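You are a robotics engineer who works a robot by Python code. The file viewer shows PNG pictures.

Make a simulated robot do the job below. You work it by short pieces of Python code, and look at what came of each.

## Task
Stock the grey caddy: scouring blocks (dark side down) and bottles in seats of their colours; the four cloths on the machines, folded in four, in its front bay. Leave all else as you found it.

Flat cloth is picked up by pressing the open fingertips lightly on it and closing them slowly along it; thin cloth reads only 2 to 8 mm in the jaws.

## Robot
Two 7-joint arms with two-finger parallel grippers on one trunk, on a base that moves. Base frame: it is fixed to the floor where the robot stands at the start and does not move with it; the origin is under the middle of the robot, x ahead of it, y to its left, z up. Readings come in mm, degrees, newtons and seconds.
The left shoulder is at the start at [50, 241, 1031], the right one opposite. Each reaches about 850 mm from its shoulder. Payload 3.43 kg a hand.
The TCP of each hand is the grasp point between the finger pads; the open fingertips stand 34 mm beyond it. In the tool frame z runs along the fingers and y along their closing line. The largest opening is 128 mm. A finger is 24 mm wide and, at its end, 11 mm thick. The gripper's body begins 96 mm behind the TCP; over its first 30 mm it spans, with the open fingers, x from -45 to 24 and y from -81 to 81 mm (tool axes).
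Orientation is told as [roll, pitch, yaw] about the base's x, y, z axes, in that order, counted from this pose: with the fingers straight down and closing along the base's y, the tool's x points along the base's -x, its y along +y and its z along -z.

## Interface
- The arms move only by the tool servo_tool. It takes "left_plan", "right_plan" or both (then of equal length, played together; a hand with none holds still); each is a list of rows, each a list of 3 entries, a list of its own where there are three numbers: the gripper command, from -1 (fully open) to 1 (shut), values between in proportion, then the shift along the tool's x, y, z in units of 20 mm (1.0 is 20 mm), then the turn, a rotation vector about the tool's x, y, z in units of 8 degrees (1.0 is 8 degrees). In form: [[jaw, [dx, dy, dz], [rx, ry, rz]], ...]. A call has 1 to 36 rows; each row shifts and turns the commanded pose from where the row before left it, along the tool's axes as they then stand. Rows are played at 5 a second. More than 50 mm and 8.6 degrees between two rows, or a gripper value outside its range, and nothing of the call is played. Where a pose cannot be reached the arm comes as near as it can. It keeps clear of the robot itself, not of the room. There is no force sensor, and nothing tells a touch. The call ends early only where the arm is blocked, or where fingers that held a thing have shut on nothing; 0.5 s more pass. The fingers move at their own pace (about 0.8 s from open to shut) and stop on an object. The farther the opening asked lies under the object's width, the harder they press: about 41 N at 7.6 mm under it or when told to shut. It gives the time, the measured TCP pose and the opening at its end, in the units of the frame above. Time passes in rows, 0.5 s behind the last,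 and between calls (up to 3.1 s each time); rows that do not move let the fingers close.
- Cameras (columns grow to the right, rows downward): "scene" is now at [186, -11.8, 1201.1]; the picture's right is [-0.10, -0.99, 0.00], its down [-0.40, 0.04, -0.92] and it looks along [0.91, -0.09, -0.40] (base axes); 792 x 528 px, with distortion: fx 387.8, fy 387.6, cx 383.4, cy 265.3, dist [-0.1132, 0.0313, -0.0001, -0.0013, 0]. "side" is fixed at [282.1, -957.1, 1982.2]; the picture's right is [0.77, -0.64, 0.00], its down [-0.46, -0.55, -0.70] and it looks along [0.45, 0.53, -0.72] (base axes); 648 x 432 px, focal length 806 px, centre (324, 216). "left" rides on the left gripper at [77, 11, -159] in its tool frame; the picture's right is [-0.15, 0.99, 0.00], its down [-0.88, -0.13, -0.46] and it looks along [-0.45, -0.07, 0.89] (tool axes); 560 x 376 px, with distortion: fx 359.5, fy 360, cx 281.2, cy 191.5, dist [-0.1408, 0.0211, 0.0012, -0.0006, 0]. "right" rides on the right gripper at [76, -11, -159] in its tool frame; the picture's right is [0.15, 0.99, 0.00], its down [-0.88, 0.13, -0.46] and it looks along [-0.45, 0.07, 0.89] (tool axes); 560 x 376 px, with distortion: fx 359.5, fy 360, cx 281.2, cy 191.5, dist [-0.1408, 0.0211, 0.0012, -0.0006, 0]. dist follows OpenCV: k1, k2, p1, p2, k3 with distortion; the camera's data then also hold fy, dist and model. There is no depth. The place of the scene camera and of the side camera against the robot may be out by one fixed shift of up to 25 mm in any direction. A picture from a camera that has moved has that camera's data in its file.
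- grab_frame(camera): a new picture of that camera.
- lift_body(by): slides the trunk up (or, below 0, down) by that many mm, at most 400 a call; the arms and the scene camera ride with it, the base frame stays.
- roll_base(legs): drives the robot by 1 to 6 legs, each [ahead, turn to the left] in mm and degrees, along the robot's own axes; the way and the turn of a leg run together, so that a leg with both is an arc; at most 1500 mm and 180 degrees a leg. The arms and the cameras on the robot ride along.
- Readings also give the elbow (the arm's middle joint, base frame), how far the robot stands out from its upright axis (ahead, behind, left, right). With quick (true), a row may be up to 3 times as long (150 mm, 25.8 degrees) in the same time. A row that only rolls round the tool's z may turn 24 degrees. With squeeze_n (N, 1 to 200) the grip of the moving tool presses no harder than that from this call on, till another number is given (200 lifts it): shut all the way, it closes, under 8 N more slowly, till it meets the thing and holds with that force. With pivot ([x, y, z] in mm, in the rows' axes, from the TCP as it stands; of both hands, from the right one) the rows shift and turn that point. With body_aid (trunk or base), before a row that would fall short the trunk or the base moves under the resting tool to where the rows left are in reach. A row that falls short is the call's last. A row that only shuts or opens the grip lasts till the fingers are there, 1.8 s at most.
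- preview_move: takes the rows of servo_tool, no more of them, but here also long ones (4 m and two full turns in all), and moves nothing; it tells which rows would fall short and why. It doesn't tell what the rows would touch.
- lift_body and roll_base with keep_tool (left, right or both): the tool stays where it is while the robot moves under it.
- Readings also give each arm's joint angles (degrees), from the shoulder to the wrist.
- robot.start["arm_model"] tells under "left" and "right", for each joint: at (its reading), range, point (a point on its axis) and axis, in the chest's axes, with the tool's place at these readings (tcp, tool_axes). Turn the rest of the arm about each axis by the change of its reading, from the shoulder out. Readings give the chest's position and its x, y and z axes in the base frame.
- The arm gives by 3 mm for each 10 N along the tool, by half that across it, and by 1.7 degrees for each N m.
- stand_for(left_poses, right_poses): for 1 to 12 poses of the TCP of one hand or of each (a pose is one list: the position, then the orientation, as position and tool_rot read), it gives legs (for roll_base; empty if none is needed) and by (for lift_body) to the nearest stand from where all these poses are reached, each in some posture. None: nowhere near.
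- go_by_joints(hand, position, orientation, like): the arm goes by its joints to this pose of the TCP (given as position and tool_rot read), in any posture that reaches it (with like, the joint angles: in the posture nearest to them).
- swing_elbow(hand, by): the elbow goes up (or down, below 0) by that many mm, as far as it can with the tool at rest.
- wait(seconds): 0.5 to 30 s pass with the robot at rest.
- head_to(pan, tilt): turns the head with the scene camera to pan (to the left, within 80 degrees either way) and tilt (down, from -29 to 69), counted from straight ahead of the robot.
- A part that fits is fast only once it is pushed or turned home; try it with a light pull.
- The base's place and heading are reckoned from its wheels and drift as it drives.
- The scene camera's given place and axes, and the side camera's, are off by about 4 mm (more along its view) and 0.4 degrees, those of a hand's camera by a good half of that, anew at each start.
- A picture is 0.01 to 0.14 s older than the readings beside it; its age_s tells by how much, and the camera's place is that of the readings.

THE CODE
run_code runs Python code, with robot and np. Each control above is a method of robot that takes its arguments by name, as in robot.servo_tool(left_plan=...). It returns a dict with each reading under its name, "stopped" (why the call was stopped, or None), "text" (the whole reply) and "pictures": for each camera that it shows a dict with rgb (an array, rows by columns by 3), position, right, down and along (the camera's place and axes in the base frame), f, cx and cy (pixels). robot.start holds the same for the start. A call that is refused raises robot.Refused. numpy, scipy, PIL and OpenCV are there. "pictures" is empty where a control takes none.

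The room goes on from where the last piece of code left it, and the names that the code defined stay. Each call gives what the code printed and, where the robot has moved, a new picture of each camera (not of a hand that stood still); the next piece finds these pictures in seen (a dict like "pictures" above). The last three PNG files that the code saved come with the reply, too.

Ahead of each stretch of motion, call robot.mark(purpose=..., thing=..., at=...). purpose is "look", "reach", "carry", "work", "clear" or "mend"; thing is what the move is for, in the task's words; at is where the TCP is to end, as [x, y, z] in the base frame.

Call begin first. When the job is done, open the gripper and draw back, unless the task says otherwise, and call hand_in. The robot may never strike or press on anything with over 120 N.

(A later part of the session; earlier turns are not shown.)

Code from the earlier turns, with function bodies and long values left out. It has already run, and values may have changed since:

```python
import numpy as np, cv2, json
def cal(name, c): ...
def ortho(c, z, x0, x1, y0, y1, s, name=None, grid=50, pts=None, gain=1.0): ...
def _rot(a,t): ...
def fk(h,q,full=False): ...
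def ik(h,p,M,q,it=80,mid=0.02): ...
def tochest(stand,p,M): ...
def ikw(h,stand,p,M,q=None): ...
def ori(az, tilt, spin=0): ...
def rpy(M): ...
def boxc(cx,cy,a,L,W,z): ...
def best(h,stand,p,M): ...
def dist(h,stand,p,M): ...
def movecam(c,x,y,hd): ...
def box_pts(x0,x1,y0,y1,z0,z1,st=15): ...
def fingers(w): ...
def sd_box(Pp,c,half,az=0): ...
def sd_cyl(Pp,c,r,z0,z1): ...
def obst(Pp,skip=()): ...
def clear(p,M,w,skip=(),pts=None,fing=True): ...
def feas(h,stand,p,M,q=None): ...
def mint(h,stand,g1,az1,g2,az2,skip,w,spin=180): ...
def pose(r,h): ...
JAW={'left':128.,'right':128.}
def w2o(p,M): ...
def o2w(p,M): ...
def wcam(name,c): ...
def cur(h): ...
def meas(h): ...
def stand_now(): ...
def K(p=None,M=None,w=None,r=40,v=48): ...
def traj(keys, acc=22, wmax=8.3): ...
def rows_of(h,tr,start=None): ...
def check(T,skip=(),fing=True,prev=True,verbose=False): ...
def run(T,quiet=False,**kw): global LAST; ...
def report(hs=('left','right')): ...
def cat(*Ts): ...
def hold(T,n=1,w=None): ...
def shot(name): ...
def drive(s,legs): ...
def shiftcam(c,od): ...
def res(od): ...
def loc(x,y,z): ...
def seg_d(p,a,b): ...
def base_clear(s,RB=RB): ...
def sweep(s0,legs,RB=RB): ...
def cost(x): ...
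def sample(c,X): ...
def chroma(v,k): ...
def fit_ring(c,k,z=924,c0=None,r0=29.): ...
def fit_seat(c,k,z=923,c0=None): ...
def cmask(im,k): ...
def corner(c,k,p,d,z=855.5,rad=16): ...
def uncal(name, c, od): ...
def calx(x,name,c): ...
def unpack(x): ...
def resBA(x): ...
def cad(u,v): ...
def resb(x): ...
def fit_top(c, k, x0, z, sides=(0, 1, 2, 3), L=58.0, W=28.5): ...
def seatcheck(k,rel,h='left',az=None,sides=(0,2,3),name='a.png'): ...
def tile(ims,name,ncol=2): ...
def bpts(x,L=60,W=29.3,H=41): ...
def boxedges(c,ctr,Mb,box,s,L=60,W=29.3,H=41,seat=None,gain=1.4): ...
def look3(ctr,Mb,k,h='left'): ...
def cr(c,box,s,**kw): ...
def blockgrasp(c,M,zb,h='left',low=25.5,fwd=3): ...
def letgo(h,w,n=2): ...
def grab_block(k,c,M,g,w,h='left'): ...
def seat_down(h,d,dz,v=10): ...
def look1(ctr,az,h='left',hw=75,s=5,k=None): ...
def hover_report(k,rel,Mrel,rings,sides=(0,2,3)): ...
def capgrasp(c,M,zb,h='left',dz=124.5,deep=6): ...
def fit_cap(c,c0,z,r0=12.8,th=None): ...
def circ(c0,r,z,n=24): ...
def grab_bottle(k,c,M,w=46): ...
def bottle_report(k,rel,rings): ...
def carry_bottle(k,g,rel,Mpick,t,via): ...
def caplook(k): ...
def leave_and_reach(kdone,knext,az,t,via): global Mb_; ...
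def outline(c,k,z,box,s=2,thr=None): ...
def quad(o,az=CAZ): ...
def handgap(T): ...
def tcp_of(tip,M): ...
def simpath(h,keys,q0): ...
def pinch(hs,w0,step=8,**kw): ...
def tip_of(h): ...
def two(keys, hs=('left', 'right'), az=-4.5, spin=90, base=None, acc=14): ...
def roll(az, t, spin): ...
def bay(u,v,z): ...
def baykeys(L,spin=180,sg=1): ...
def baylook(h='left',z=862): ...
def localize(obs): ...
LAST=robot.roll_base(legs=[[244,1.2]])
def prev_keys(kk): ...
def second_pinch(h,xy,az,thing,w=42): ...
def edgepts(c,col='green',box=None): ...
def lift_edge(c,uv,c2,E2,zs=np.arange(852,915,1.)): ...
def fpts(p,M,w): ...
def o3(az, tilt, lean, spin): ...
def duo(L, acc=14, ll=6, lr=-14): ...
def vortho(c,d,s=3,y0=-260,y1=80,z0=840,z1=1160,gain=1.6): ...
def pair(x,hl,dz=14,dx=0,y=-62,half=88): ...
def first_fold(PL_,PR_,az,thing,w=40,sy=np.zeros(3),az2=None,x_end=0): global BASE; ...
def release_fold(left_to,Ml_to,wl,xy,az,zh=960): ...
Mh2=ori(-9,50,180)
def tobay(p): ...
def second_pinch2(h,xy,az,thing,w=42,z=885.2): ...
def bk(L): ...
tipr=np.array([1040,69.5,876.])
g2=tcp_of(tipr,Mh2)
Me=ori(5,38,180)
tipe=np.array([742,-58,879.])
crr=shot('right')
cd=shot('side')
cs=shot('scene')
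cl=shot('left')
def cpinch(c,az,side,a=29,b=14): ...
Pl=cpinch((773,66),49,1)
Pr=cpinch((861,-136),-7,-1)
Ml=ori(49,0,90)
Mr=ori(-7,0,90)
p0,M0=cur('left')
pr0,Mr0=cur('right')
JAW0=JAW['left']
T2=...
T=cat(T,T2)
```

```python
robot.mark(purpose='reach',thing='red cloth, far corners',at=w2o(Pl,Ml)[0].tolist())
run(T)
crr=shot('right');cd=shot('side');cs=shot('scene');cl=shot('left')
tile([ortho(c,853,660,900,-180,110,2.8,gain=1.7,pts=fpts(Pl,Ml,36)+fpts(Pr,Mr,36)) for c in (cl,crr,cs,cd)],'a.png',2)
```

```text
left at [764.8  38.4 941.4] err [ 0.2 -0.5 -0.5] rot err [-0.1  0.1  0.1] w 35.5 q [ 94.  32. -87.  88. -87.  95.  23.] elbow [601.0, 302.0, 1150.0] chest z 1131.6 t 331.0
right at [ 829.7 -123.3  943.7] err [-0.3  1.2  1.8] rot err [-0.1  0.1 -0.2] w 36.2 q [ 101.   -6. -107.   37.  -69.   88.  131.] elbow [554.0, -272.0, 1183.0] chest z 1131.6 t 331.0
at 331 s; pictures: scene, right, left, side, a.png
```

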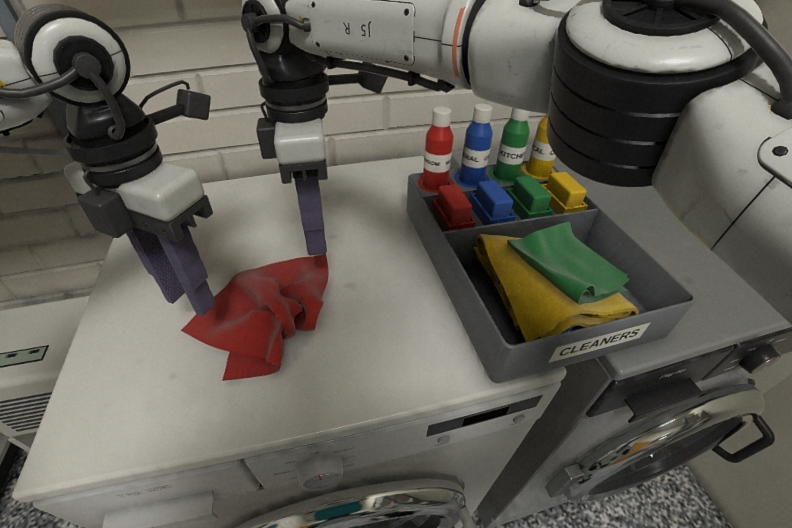

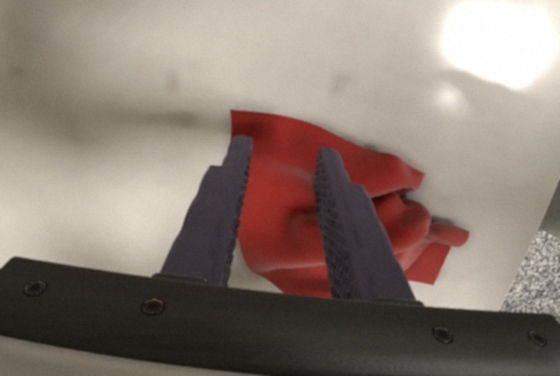

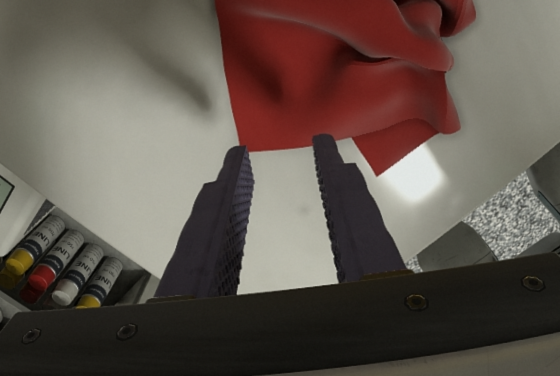

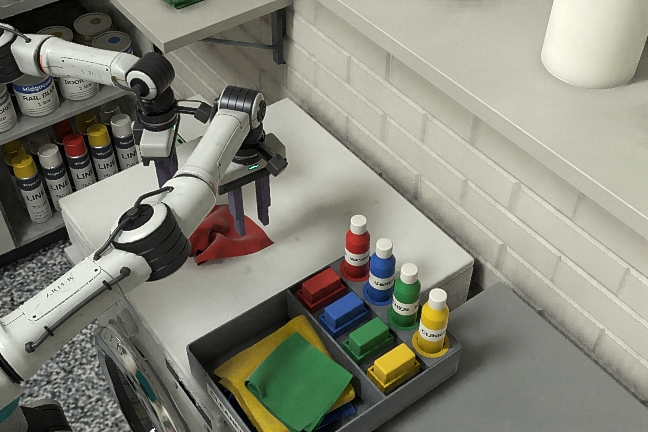

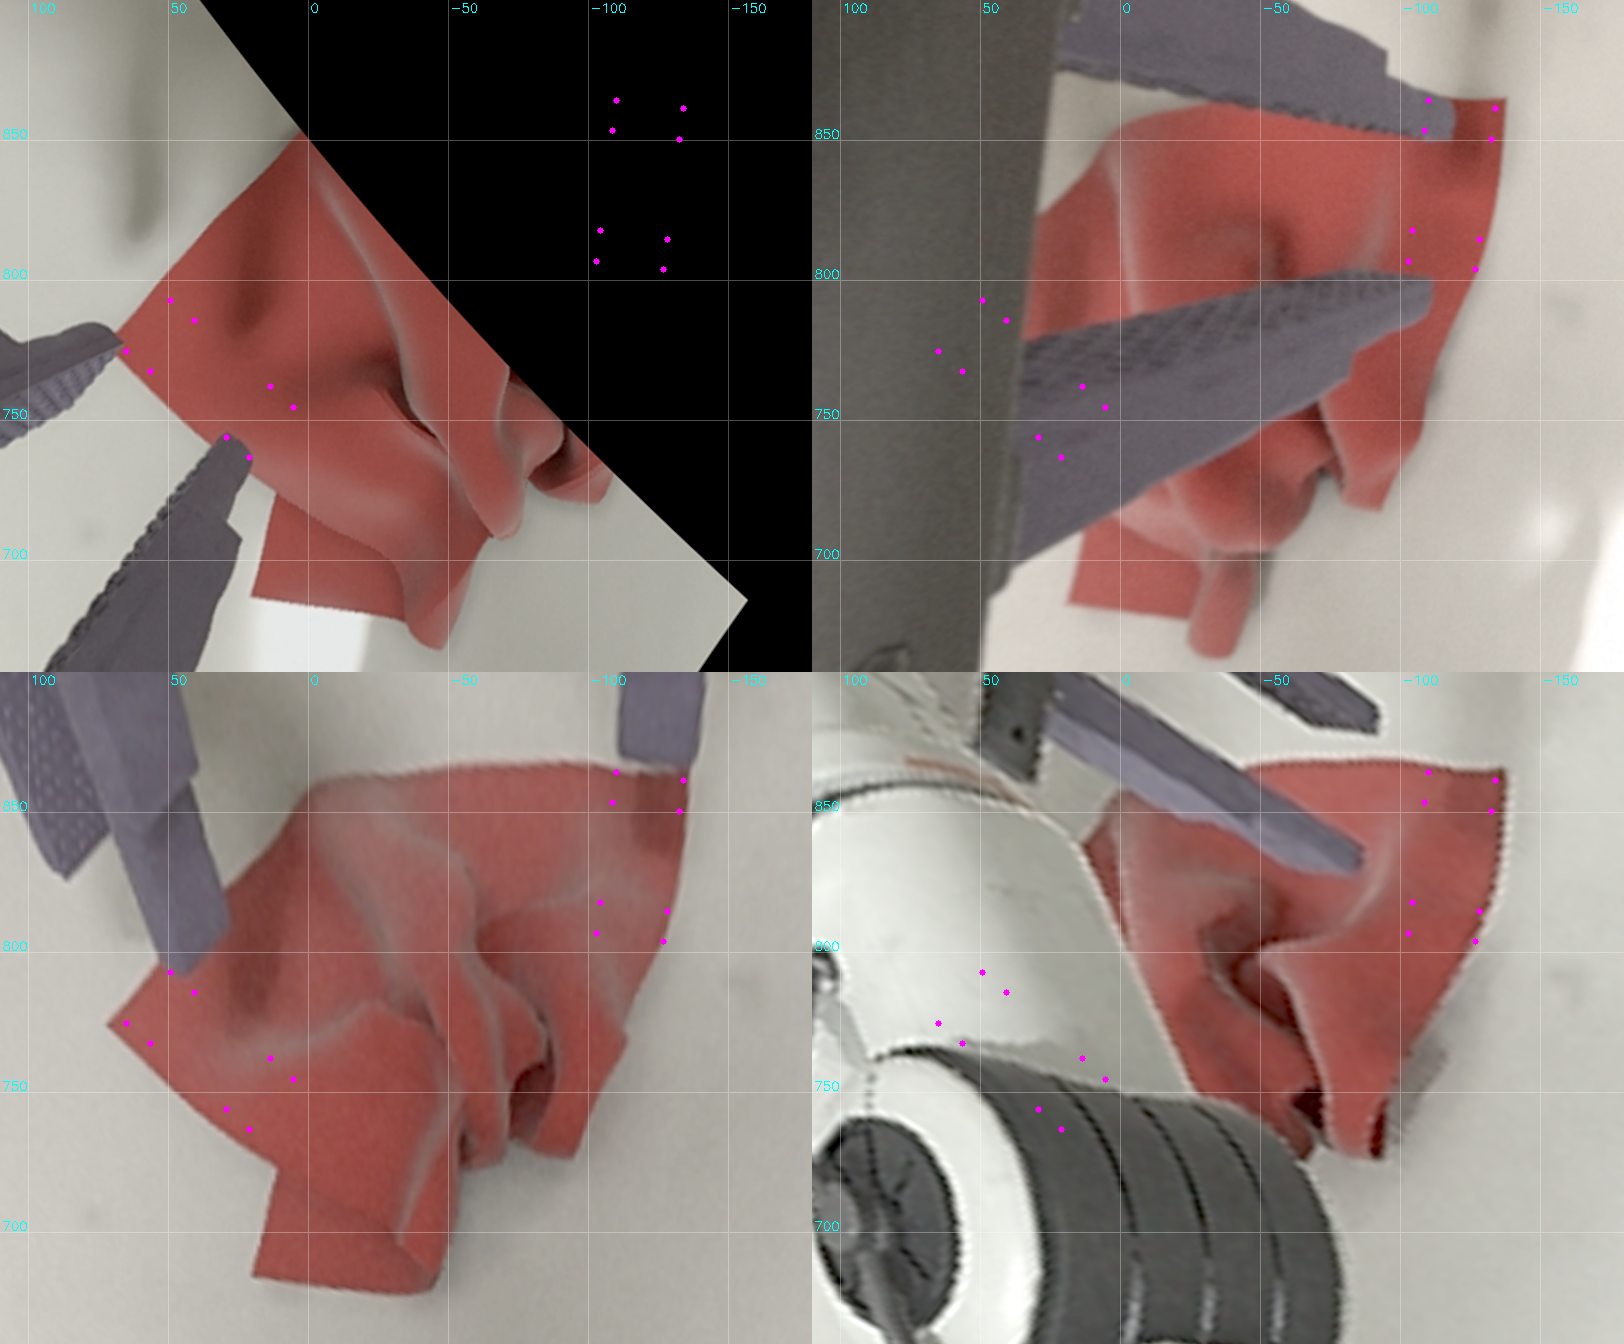

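```python
Pl=cpinch((774,71),48,1,27,13);Pr=cpinch((865,-137),-7,-1,28,13);Ml=ori(48,0,90);Mr=ori(-7,0,90);Pr[2]=883.6
T=traj({'left':[K(Pl+[0,0,16],Ml,w=35,r=12,v=30),K(Pl,Ml,w=35,v=10)],'right':[K(Pr+[0,0,16],Mr,w=35),K(Pr,Mr,w=35)]})
check(T);print(handgap(T))
robot.mark(purpose='reach',thing='red cloth, far corners',at=w2o(Pl,Ml)[0].tolist())
run(T)
e=[(meas(h)[0]-cur(h)[0])[2] for h in('left','right')];print(e)
if .9<e[0]<3.6 and 1.5<e[1]<4:
    pinch(('left','right'),35,step=7,squeeze_n=35)
crr=shot('right');cd=shot('side');cs=shot('scene');cl=shot('left')
tile([cr(cl,(160,30,400,230),3.5,gain=1.9),cr(cs,(160,220,370,400),4.2,gain=1.7),cr(crr,(170,60,440,290),3.2,gain=1.6)],'a.png',2)
```

```text
left 4 rows; clearance (-2.1, 'table', 3) ik err 0.0 q end [ 91.  32. -94.  89. -89.  87.  22.] min elbow 88
right 4 rows; clearance (-2.4, 'table', 3) ik err 0.0 q end [  93.   -9. -105.   32.  -75.   85.  129.] min elbow 32
every row is in reach
25.0
left at [766.6  42.1 885.6] err [ 1.  -0.1  1.7] rot err [-0.1 -0.1  0.1] w 35.5 q [ 88.  32. -89.  88. -92.  90.  21.] elbow [600.0, 305.0, 1123.0] chest z 1131.6 t 332.5
right at [ 838.8 -119.6  885.8] err [0.  1.1 2.2] rot err [-0.1  0.  -0.1] w 33.2 q [  94.   -9. -109.   31.  -71.   84.  129.] elbow [557.0, -255.0, 1147.0] chest z 1131.6 t 332.5
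[np.float64(1.7000000000000455), np.float64(2.199999999999932)]
left at [766.6  42.1 885.7] err [ 1.  -0.1  1.8] rot err [-0.2  0.2  0.1] w 2.5 q [ 88.  32. -89.  88. -91.  90.  21.] elbow [600.0, 305.0, 1123.0] chest z 1131.6 t 334.9
right at [ 838.6 -120.2  885.8] err [-0.1  0.5  2.2] rot err [-0.1 -0.2 -0.1] w 2.5 q [  94.   -9. -109.   32.  -71.   84.  129.] elbow [557.0, -257.0, 1148.0] chest z 1131.6 t 334.9
at 335 s; pictures: scene, right, left, side, a.png
```

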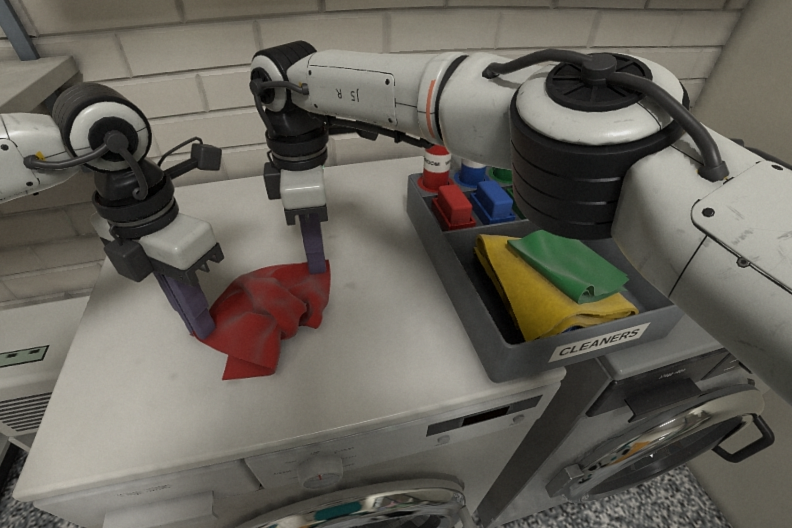

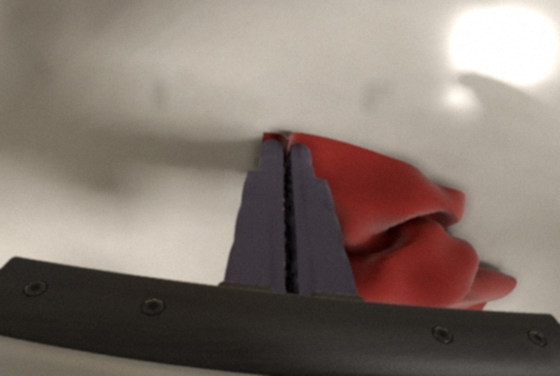

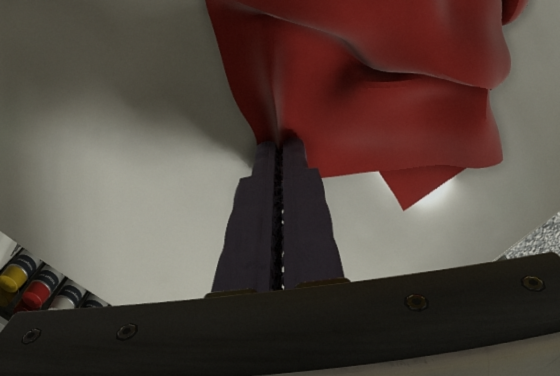

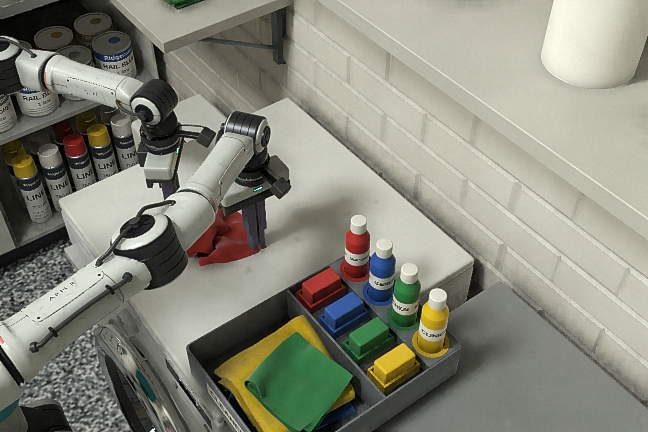

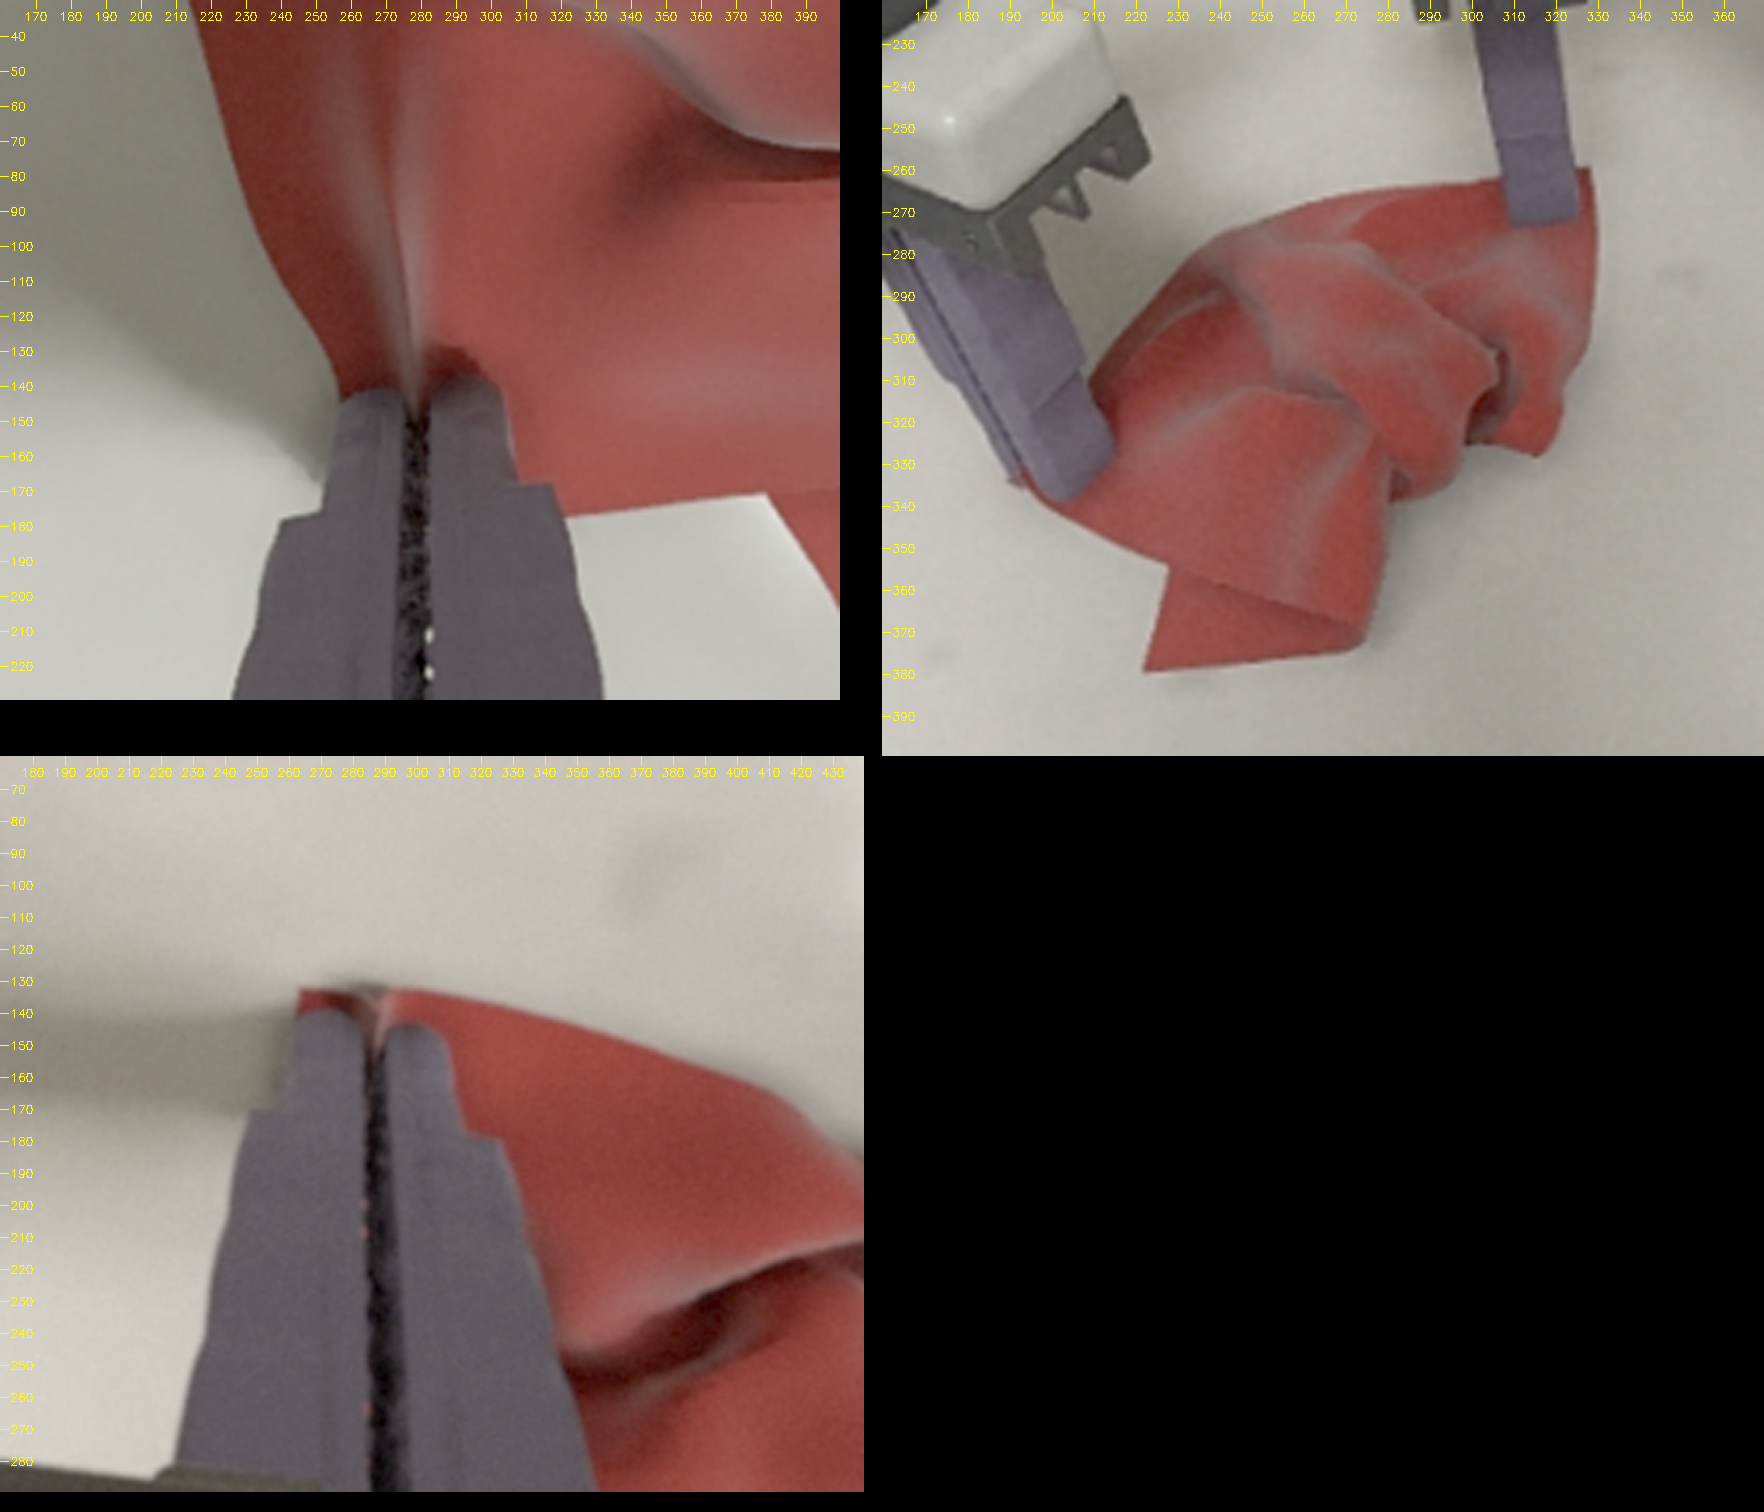

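```python
AZ=0
ax=np.array([1.,0,0]);ay=np.array([0,1.,0])
def duo2(L,acc=10,half=104,y=-66):
    kl=[];kr=[]
    for x,hl,t,r,v in L:
        M=ori(AZ,t,90);c=np.array([x,y,852.+hl])
        kl.append(K(tcp_of(c+half*ay,M),M,r=r,v=v));kr.append(K(tcp_of(c-half*ay,M),M,r=r,v=v))
    return kl,kr
kl,kr=duo2([(684,232,2,40,30)])
Ma=ori(36,0,90);Mb=ori(-6,0,90)
T=traj({'left':[K(tcp_of([762,42,925],Ma),Ma,r=45,v=26)]+kl,'right':[K(tcp_of([814,-136,925],Mb),Mb)]+kr},acc=10)
check(T);print(handgap(T))
robot.mark(purpose='work',thing='red cloth, lift and spread',at=w2o(T['left'][-1][0],T['left'][-1][1])[0].tolist())
if handgap(T)>18: run(T)
```

```text
left 13 rows; clearance (5.4, 'table', 0) ik err 0.0 q end [123.  33. -92.  95. -63. 102. -18.] min elbow 89
right 13 rows; clearance (5.1, 'table', 0) ik err 0.0 q end [ 128.   20. -102.   84.  -57.   95.  145.] min elbow 34
every row is in reach
25.0
left at [ 683.3   37.7 1118.8] err [ 0.4 -0.3  0.8] rot err [ 0.1  0.2 -0.1] w 2.5 q [122.  33. -90.  95. -63. 103. -18.] elbow [560.0, 312.0, 1274.0] chest z 1131.7 t 337.8
right at [ 682.5 -168.8 1119.8] err [-0.3  1.2  1.8] rot err [-0.3  0.1 -0.1] w 2.5 q [126.  20. -98.  83. -59.  97. 146.] elbow [480.0, -401.0, 1303.0] chest z 1131.7 t 337.8
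at 338 s; pictures: scene, right, left, side
```

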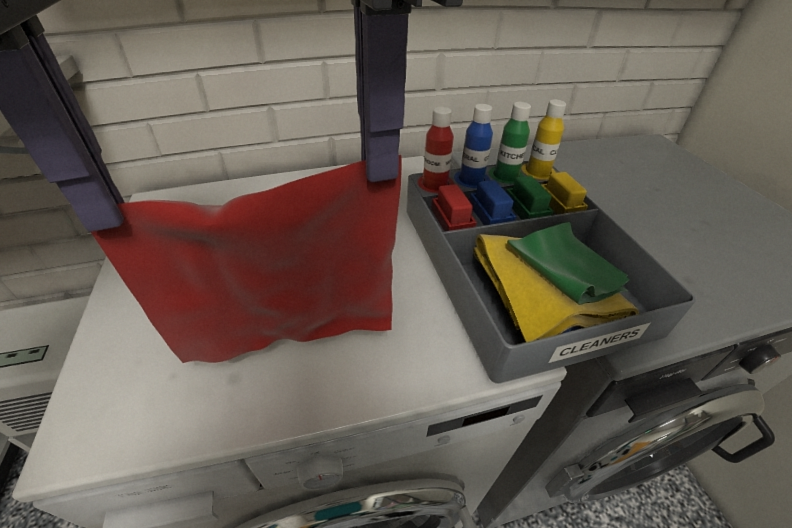

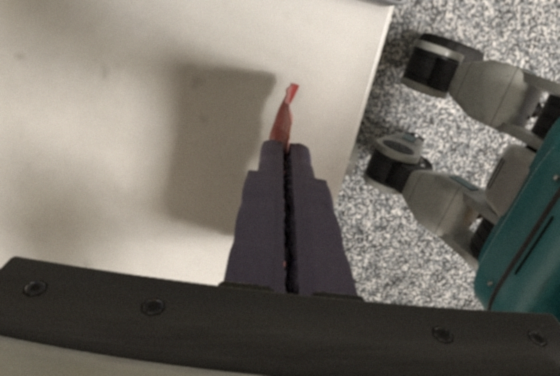

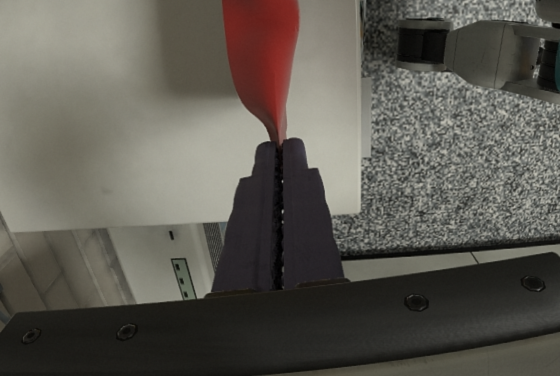

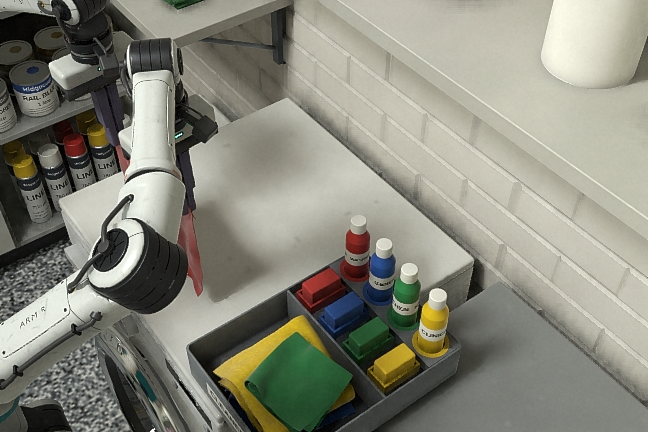

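```python
cd=shot('side');cs=shot('scene');cl=shot('left');crr=shot('right')
tile([vortho(cs,684,s=2.6),cr(cs,(70,140,470,430),2.4,gain=1.8),cr(cl,(130,0,480,230),2.6,gain=1.9),cr(crr,(130,40,480,300),2.6,gain=1.6)],'a.png',2)
```

```text
at 340 s; pictures: a.png
```

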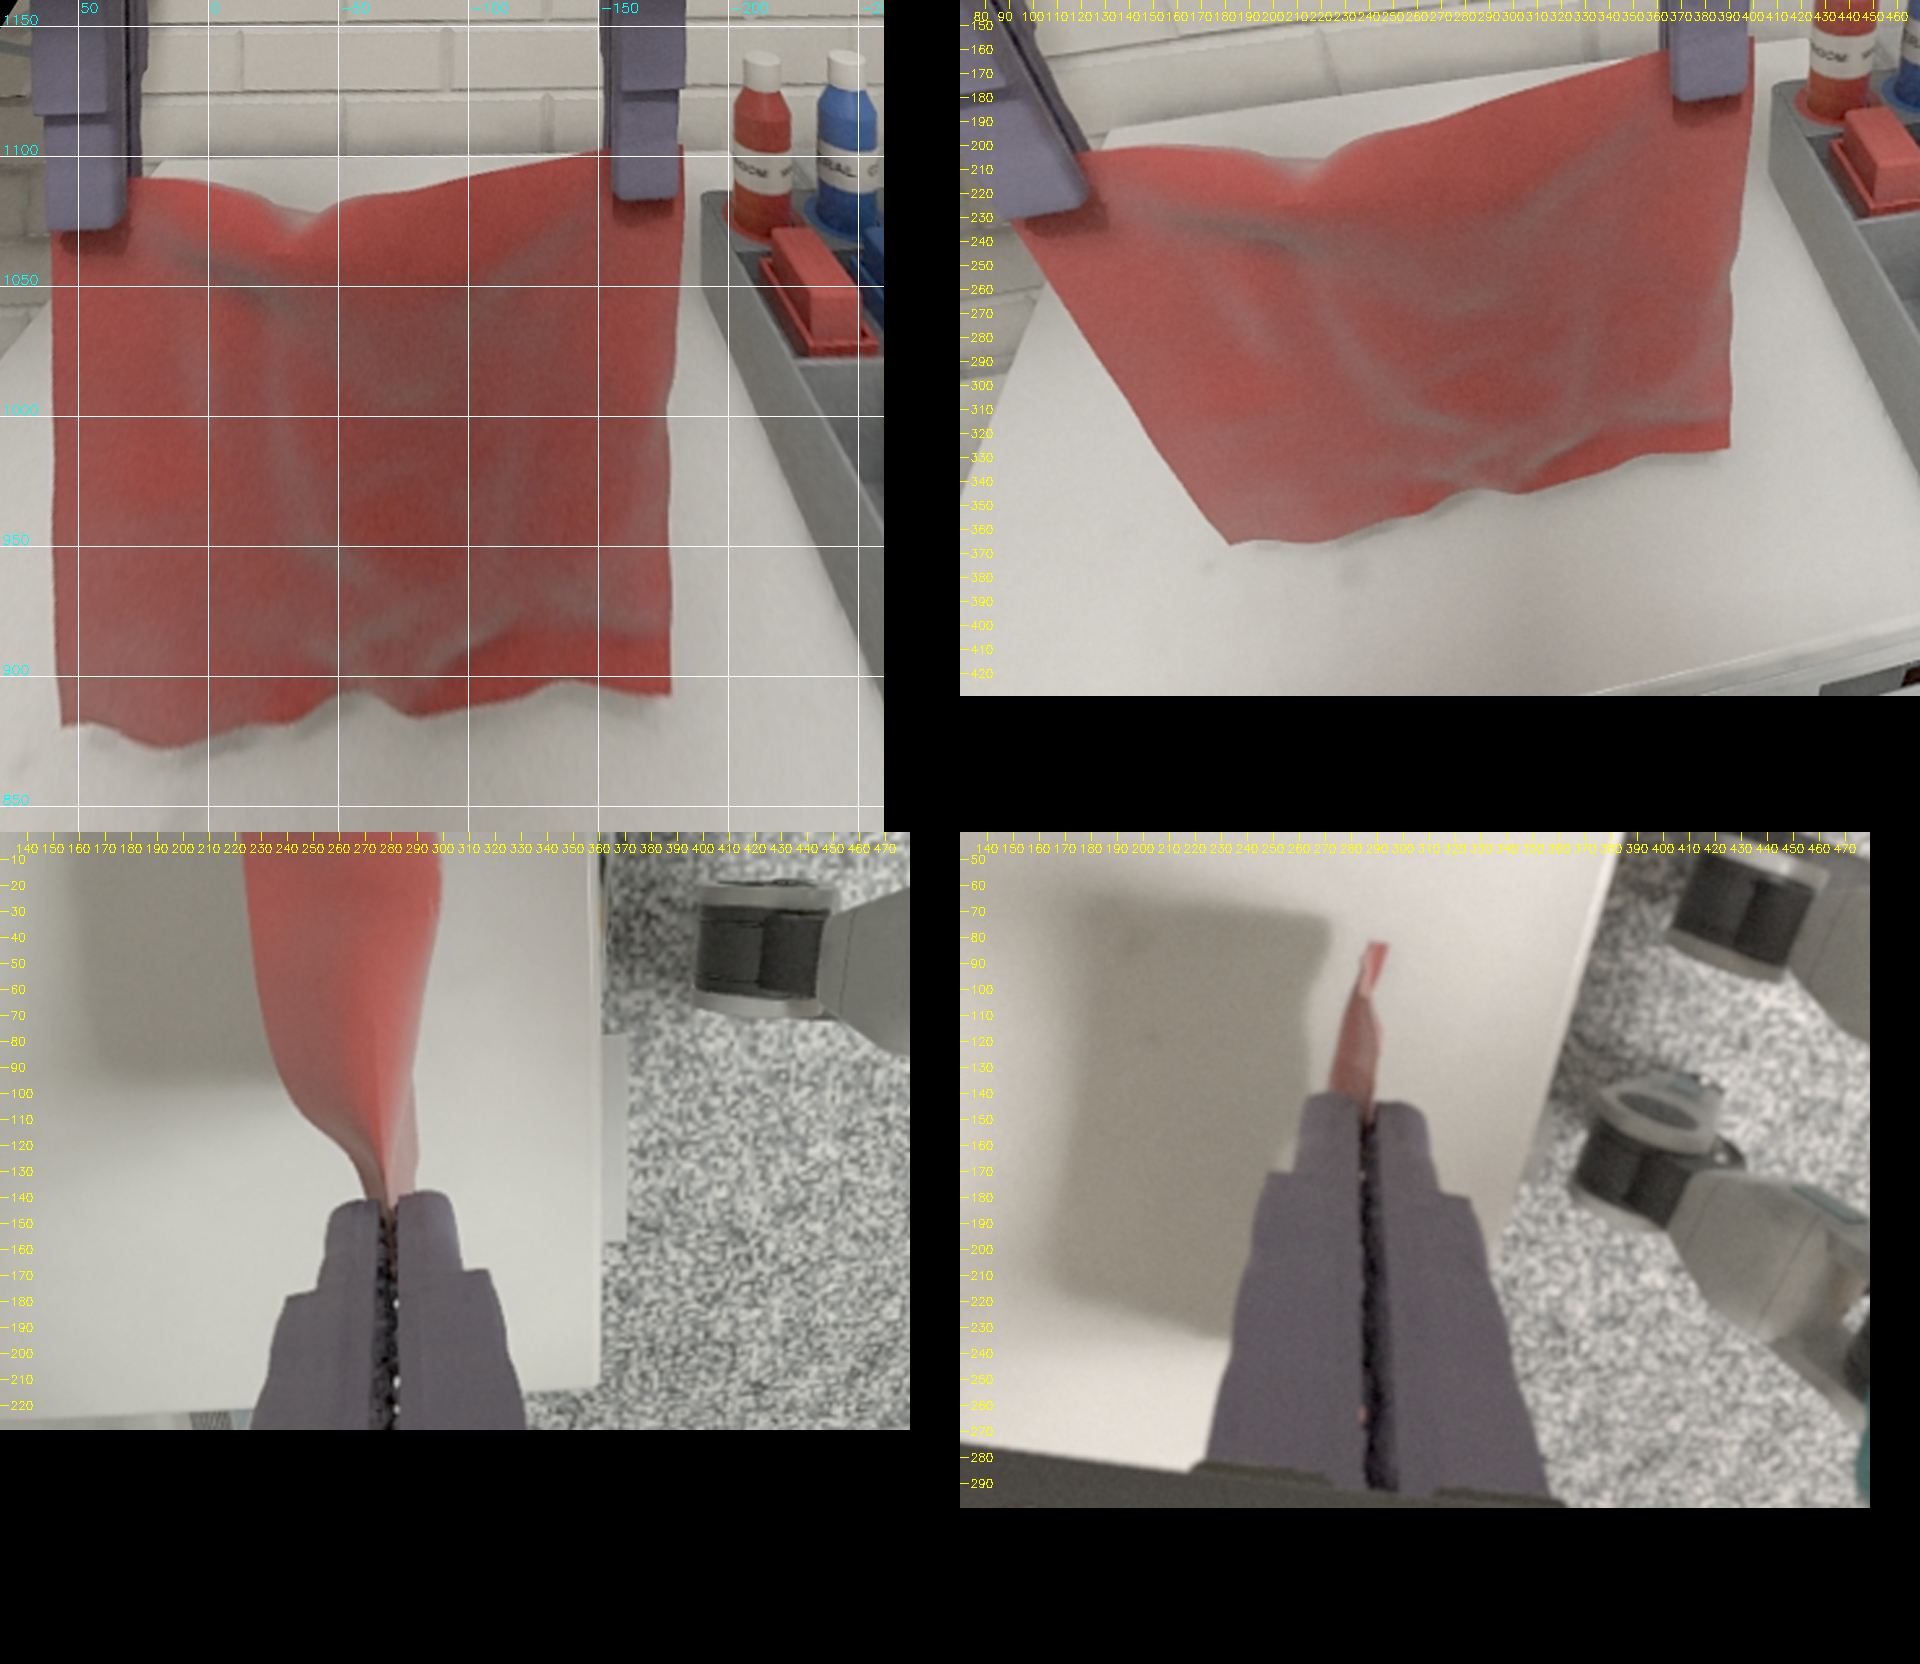

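```python
kl,kr=duo2([(650,216,0,14,12),(648,182,0,14,14),(704,162,1,30,20),(786,62,2,40,24),(832,14,1,12,16),(836,3.2,0,10,8)],half=106,y=-70)
for k in kr[3:]:
    t=k['p']+34*k['M'][:,2];k['M']=o3(0,1,-8,90);k['p']=tcp_of(t+[0,0,1],k['M'])
T=traj({'left':kl,'right':kr},acc=8)
check(T);print(handgap(T))
Mb=o3(0,1,-8,90);print(feas('right',stand_now(),tcp_of([856,-176,853],Mb),Mb,np.array(LAST['right_joint angles']))[:2])
robot.mark(purpose='work',thing='red cloth, lay it flat',at=w2o(T['right'][-1][0],T['right'][-1][1])[0].tolist())
if handgap(T)>18: run(T)
crr=shot('right');cd=shot('side');cs=shot('scene');cl=shot('left')
tile([ortho(c,853,600,910,-230,110,2.3,gain=1.6) for c in (cl,cs,crr,cd)],'a.png',2)
```

```text
left 20 rows; clearance (3.2, 'table', 19) ik err 0.0 q end [  97.   22. -104.   66.  -80.   82.  -40.] min elbow 66
right 20 rows; clearance (2.3, 'table', 19) ik err 0.0 q end [  96.    9. -105.   49.  -70.   78.  121.] min elbow 49
every row is in reach
63.0
(np.True_, array([  92.7,    3.4, -102. ,   37.4,  -72.1,   80.7,  115.2]))
left at [836.4  36.3 889.5] err [0.4 0.3 0.3] rot err [-0.1 -0.2  0.1] w 2.5 q [  95.   23. -101.   66.  -82.   84.  -40.] elbow [614.0, 256.0, 1155.0] chest z 1131.0 t 344.2
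right at [ 835.1 -179.5  891.5] err [-0.3  1.2  1.6] rot err [-0.2 -0.2  0.3] w 2.5 q [  96.    9. -105.   50.  -70.   78.  121.] elbow [551.0, -351.0, 1156.0] chest z 1131.0 t 344.2
at 344 s; pictures: scene, right, left, side, a.png
```

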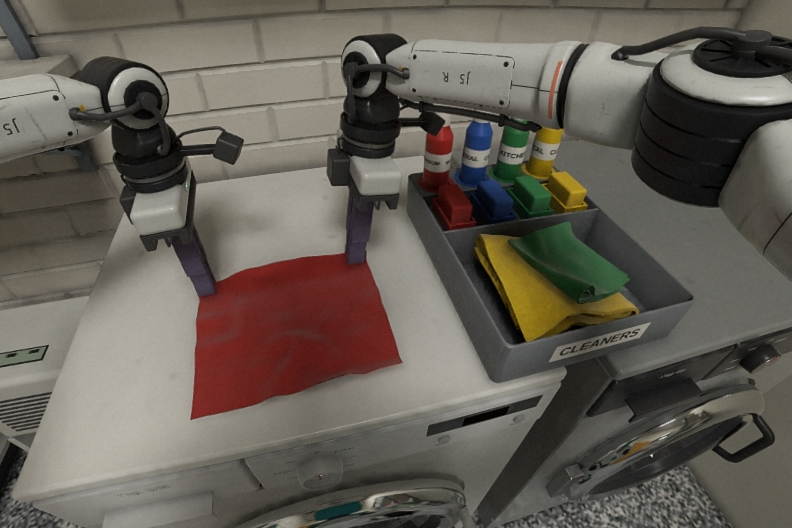

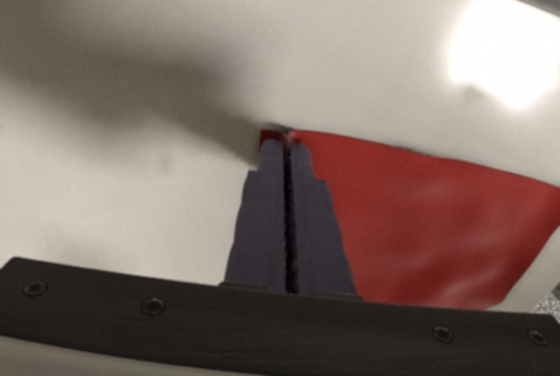

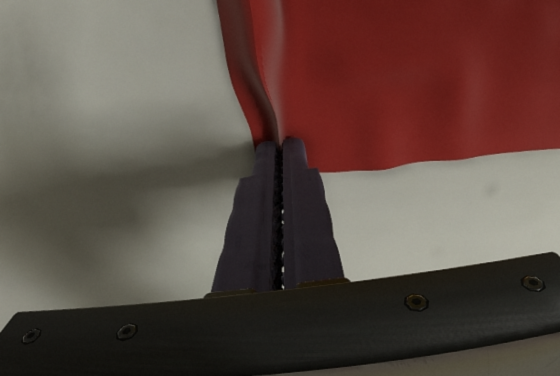

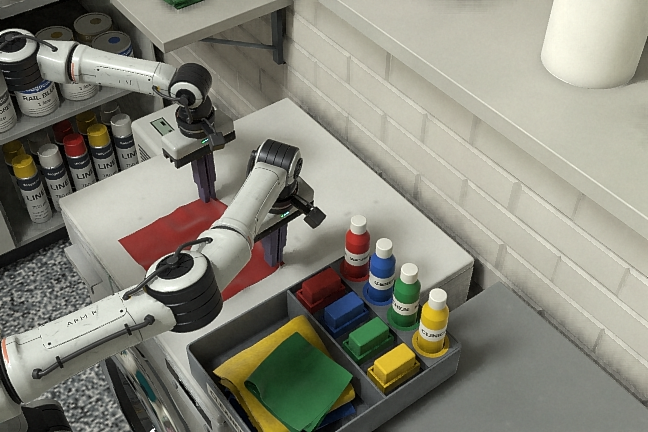

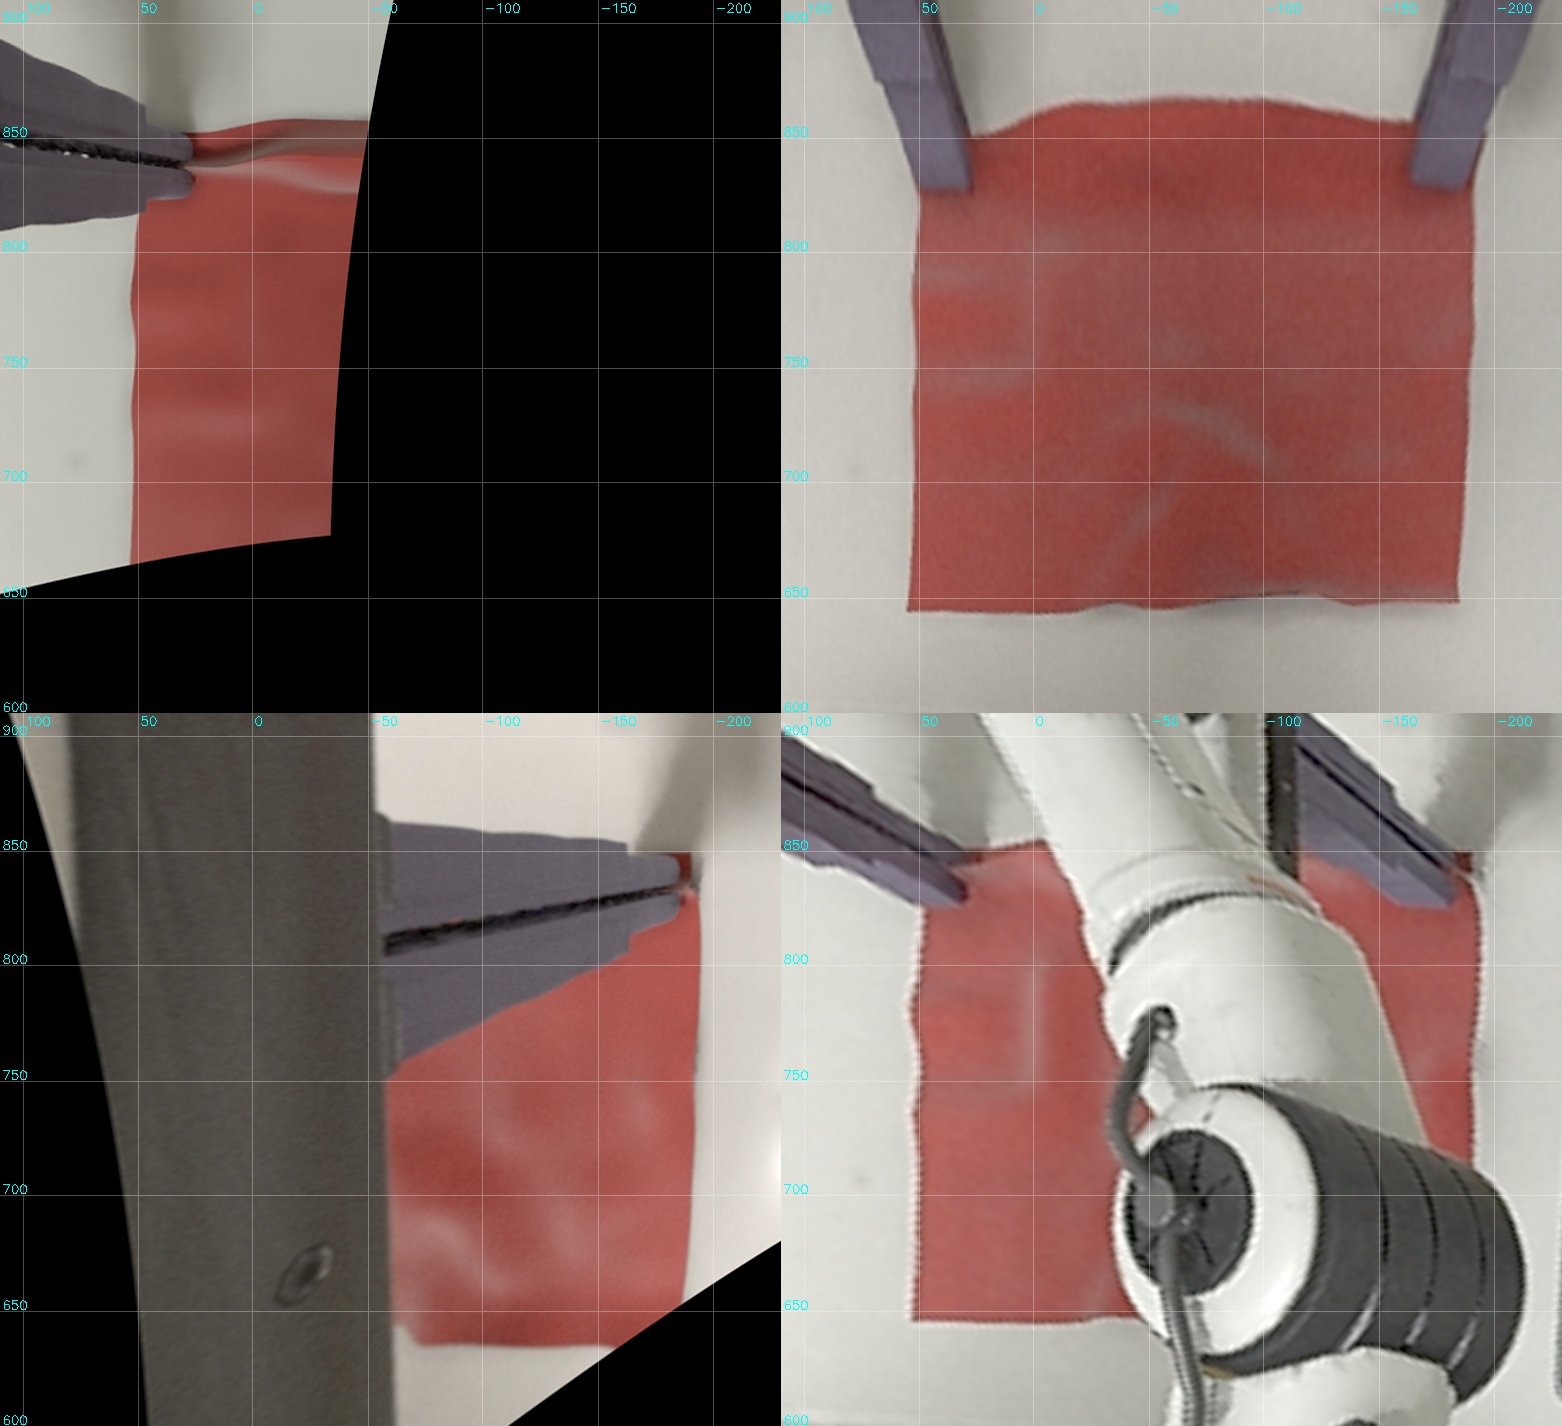

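```python
Ma=ori(0,0,90);Mb=o3(0,0,-8,90)
a2=np.array([839.5,36.5,850.6]);b2=np.array([838.5,-176,851.7])
n=4;sh=lambda i:np.array([16.5*min(1,max(0,(i-.3)/n)),0,0])
T={'left':[(tcp_of(a2+[-1,0,2],Ma),Ma,0),(tcp_of(a2,Ma),Ma,0)]+[(tcp_of(a2+sh(i),Ma),Ma,3+32*min(1,(i+1)/n)) for i in range(n+2)],
   'right':[(tcp_of(b2+[-1,0,2],Mb),Mb,0),(tcp_of(b2,Mb),Mb,0)]+[(tcp_of(b2+sh(i),Mb),Mb,3+32*min(1,(i+1)/n)) for i in range(n+2)]}
check(T);print(handgap(T))
robot.mark(purpose='work',thing='red cloth, smooth it flat',at=w2o(T['right'][-1][0],Mb)[0].tolist())
if run(T):
    Mv=ori(0,0,90);PL_=np.array([761,25,884.]);PR_=np.array([762,-161,884.])
    T=traj({'left':[K(cur('left')[0]+[-2,0,36],Ma,r=24,v=28),K(PL_+[0,3,46],Mv,w=40,v=36)],'right':[K(cur('right')[0]+[-2,0,36],Mb,r=24),K(PR_+[0,-3,46],Mv,w=40)]},acc=16)
    check(T,prev=False);print(handgap(T))
    robot.mark(purpose='reach',thing='red cloth, middle line',at=w2o(PR_,Mv)[0].tolist())
    run(T)
crr=shot('right');cd=shot('side');cs=shot('scene');cl=shot('left')
tile([ortho(c,853,610,920,-230,110,2.3,gain=1.6) for c in (cl,cs,crr,cd)],'a.png',2)
```

```text
left 8 rows; clearance (-1.4, 'table', 1) ik err 0.0 q end [  94.   19. -100.   58.  -83.   85.  -45.] min elbow 58
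right 8 rows; clearance (-2.0, 'table', 1) ik err 0.0 q end [ 92.   2. -99.  35. -74.  83. 114.] min elbow 35
every row is in reach
90.0
left at [856.6  36.9 885.7] err [0.6 0.4 1.1] rot err [-0.1  0.2  0.1] w 34.8 q [  94.   19. -101.   58.  -81.   84.  -45.] elbow [617.0, 238.0, 1149.0] chest z 1131.0 t 351.0
right at [ 854.5 -179.8  887.2] err [-0.5  0.9  1.8] rot err [ 0.2 -0.1  0.1] w 35.5 q [  93.    2. -104.   35.  -69.   81.  114.] elbow [557.0, -317.0, 1144.0] chest z 1131.0 t 351.0
left 6 rows; clearance (9.4, 'table', 0) ik err 0.0 q end [ 101.   30. -100.   88.  -80.   86.  -26.] min elbow 59
right 6 rows; clearance (8.8, 'table', 0) ik err 0.0 q end [ 103.   13. -105.   73.  -74.   83.  140.] min elbow 35
46.0
left at [761.4  28.5 930.8] err [0.4 0.5 0.8] rot err [ 0.  -0.2  0.1] w 39.8 q [ 102.   30. -101.   88.  -80.   86.  -25.] elbow [599.0, 294.0, 1185.0] chest z 1131.0 t 352.6
right at [ 762.1 -163.6  931.7] err [0.1 0.4 1.7] rot err [ 0.  -0.3  0. ] w 39.5 q [ 106.   13. -108.   74.  -71.   81.  140.] elbow [536.0, -374.0, 1208.0] chest z 1131.0 t 352.6
at 353 s; pictures: scene, right, left, side, a.png
```

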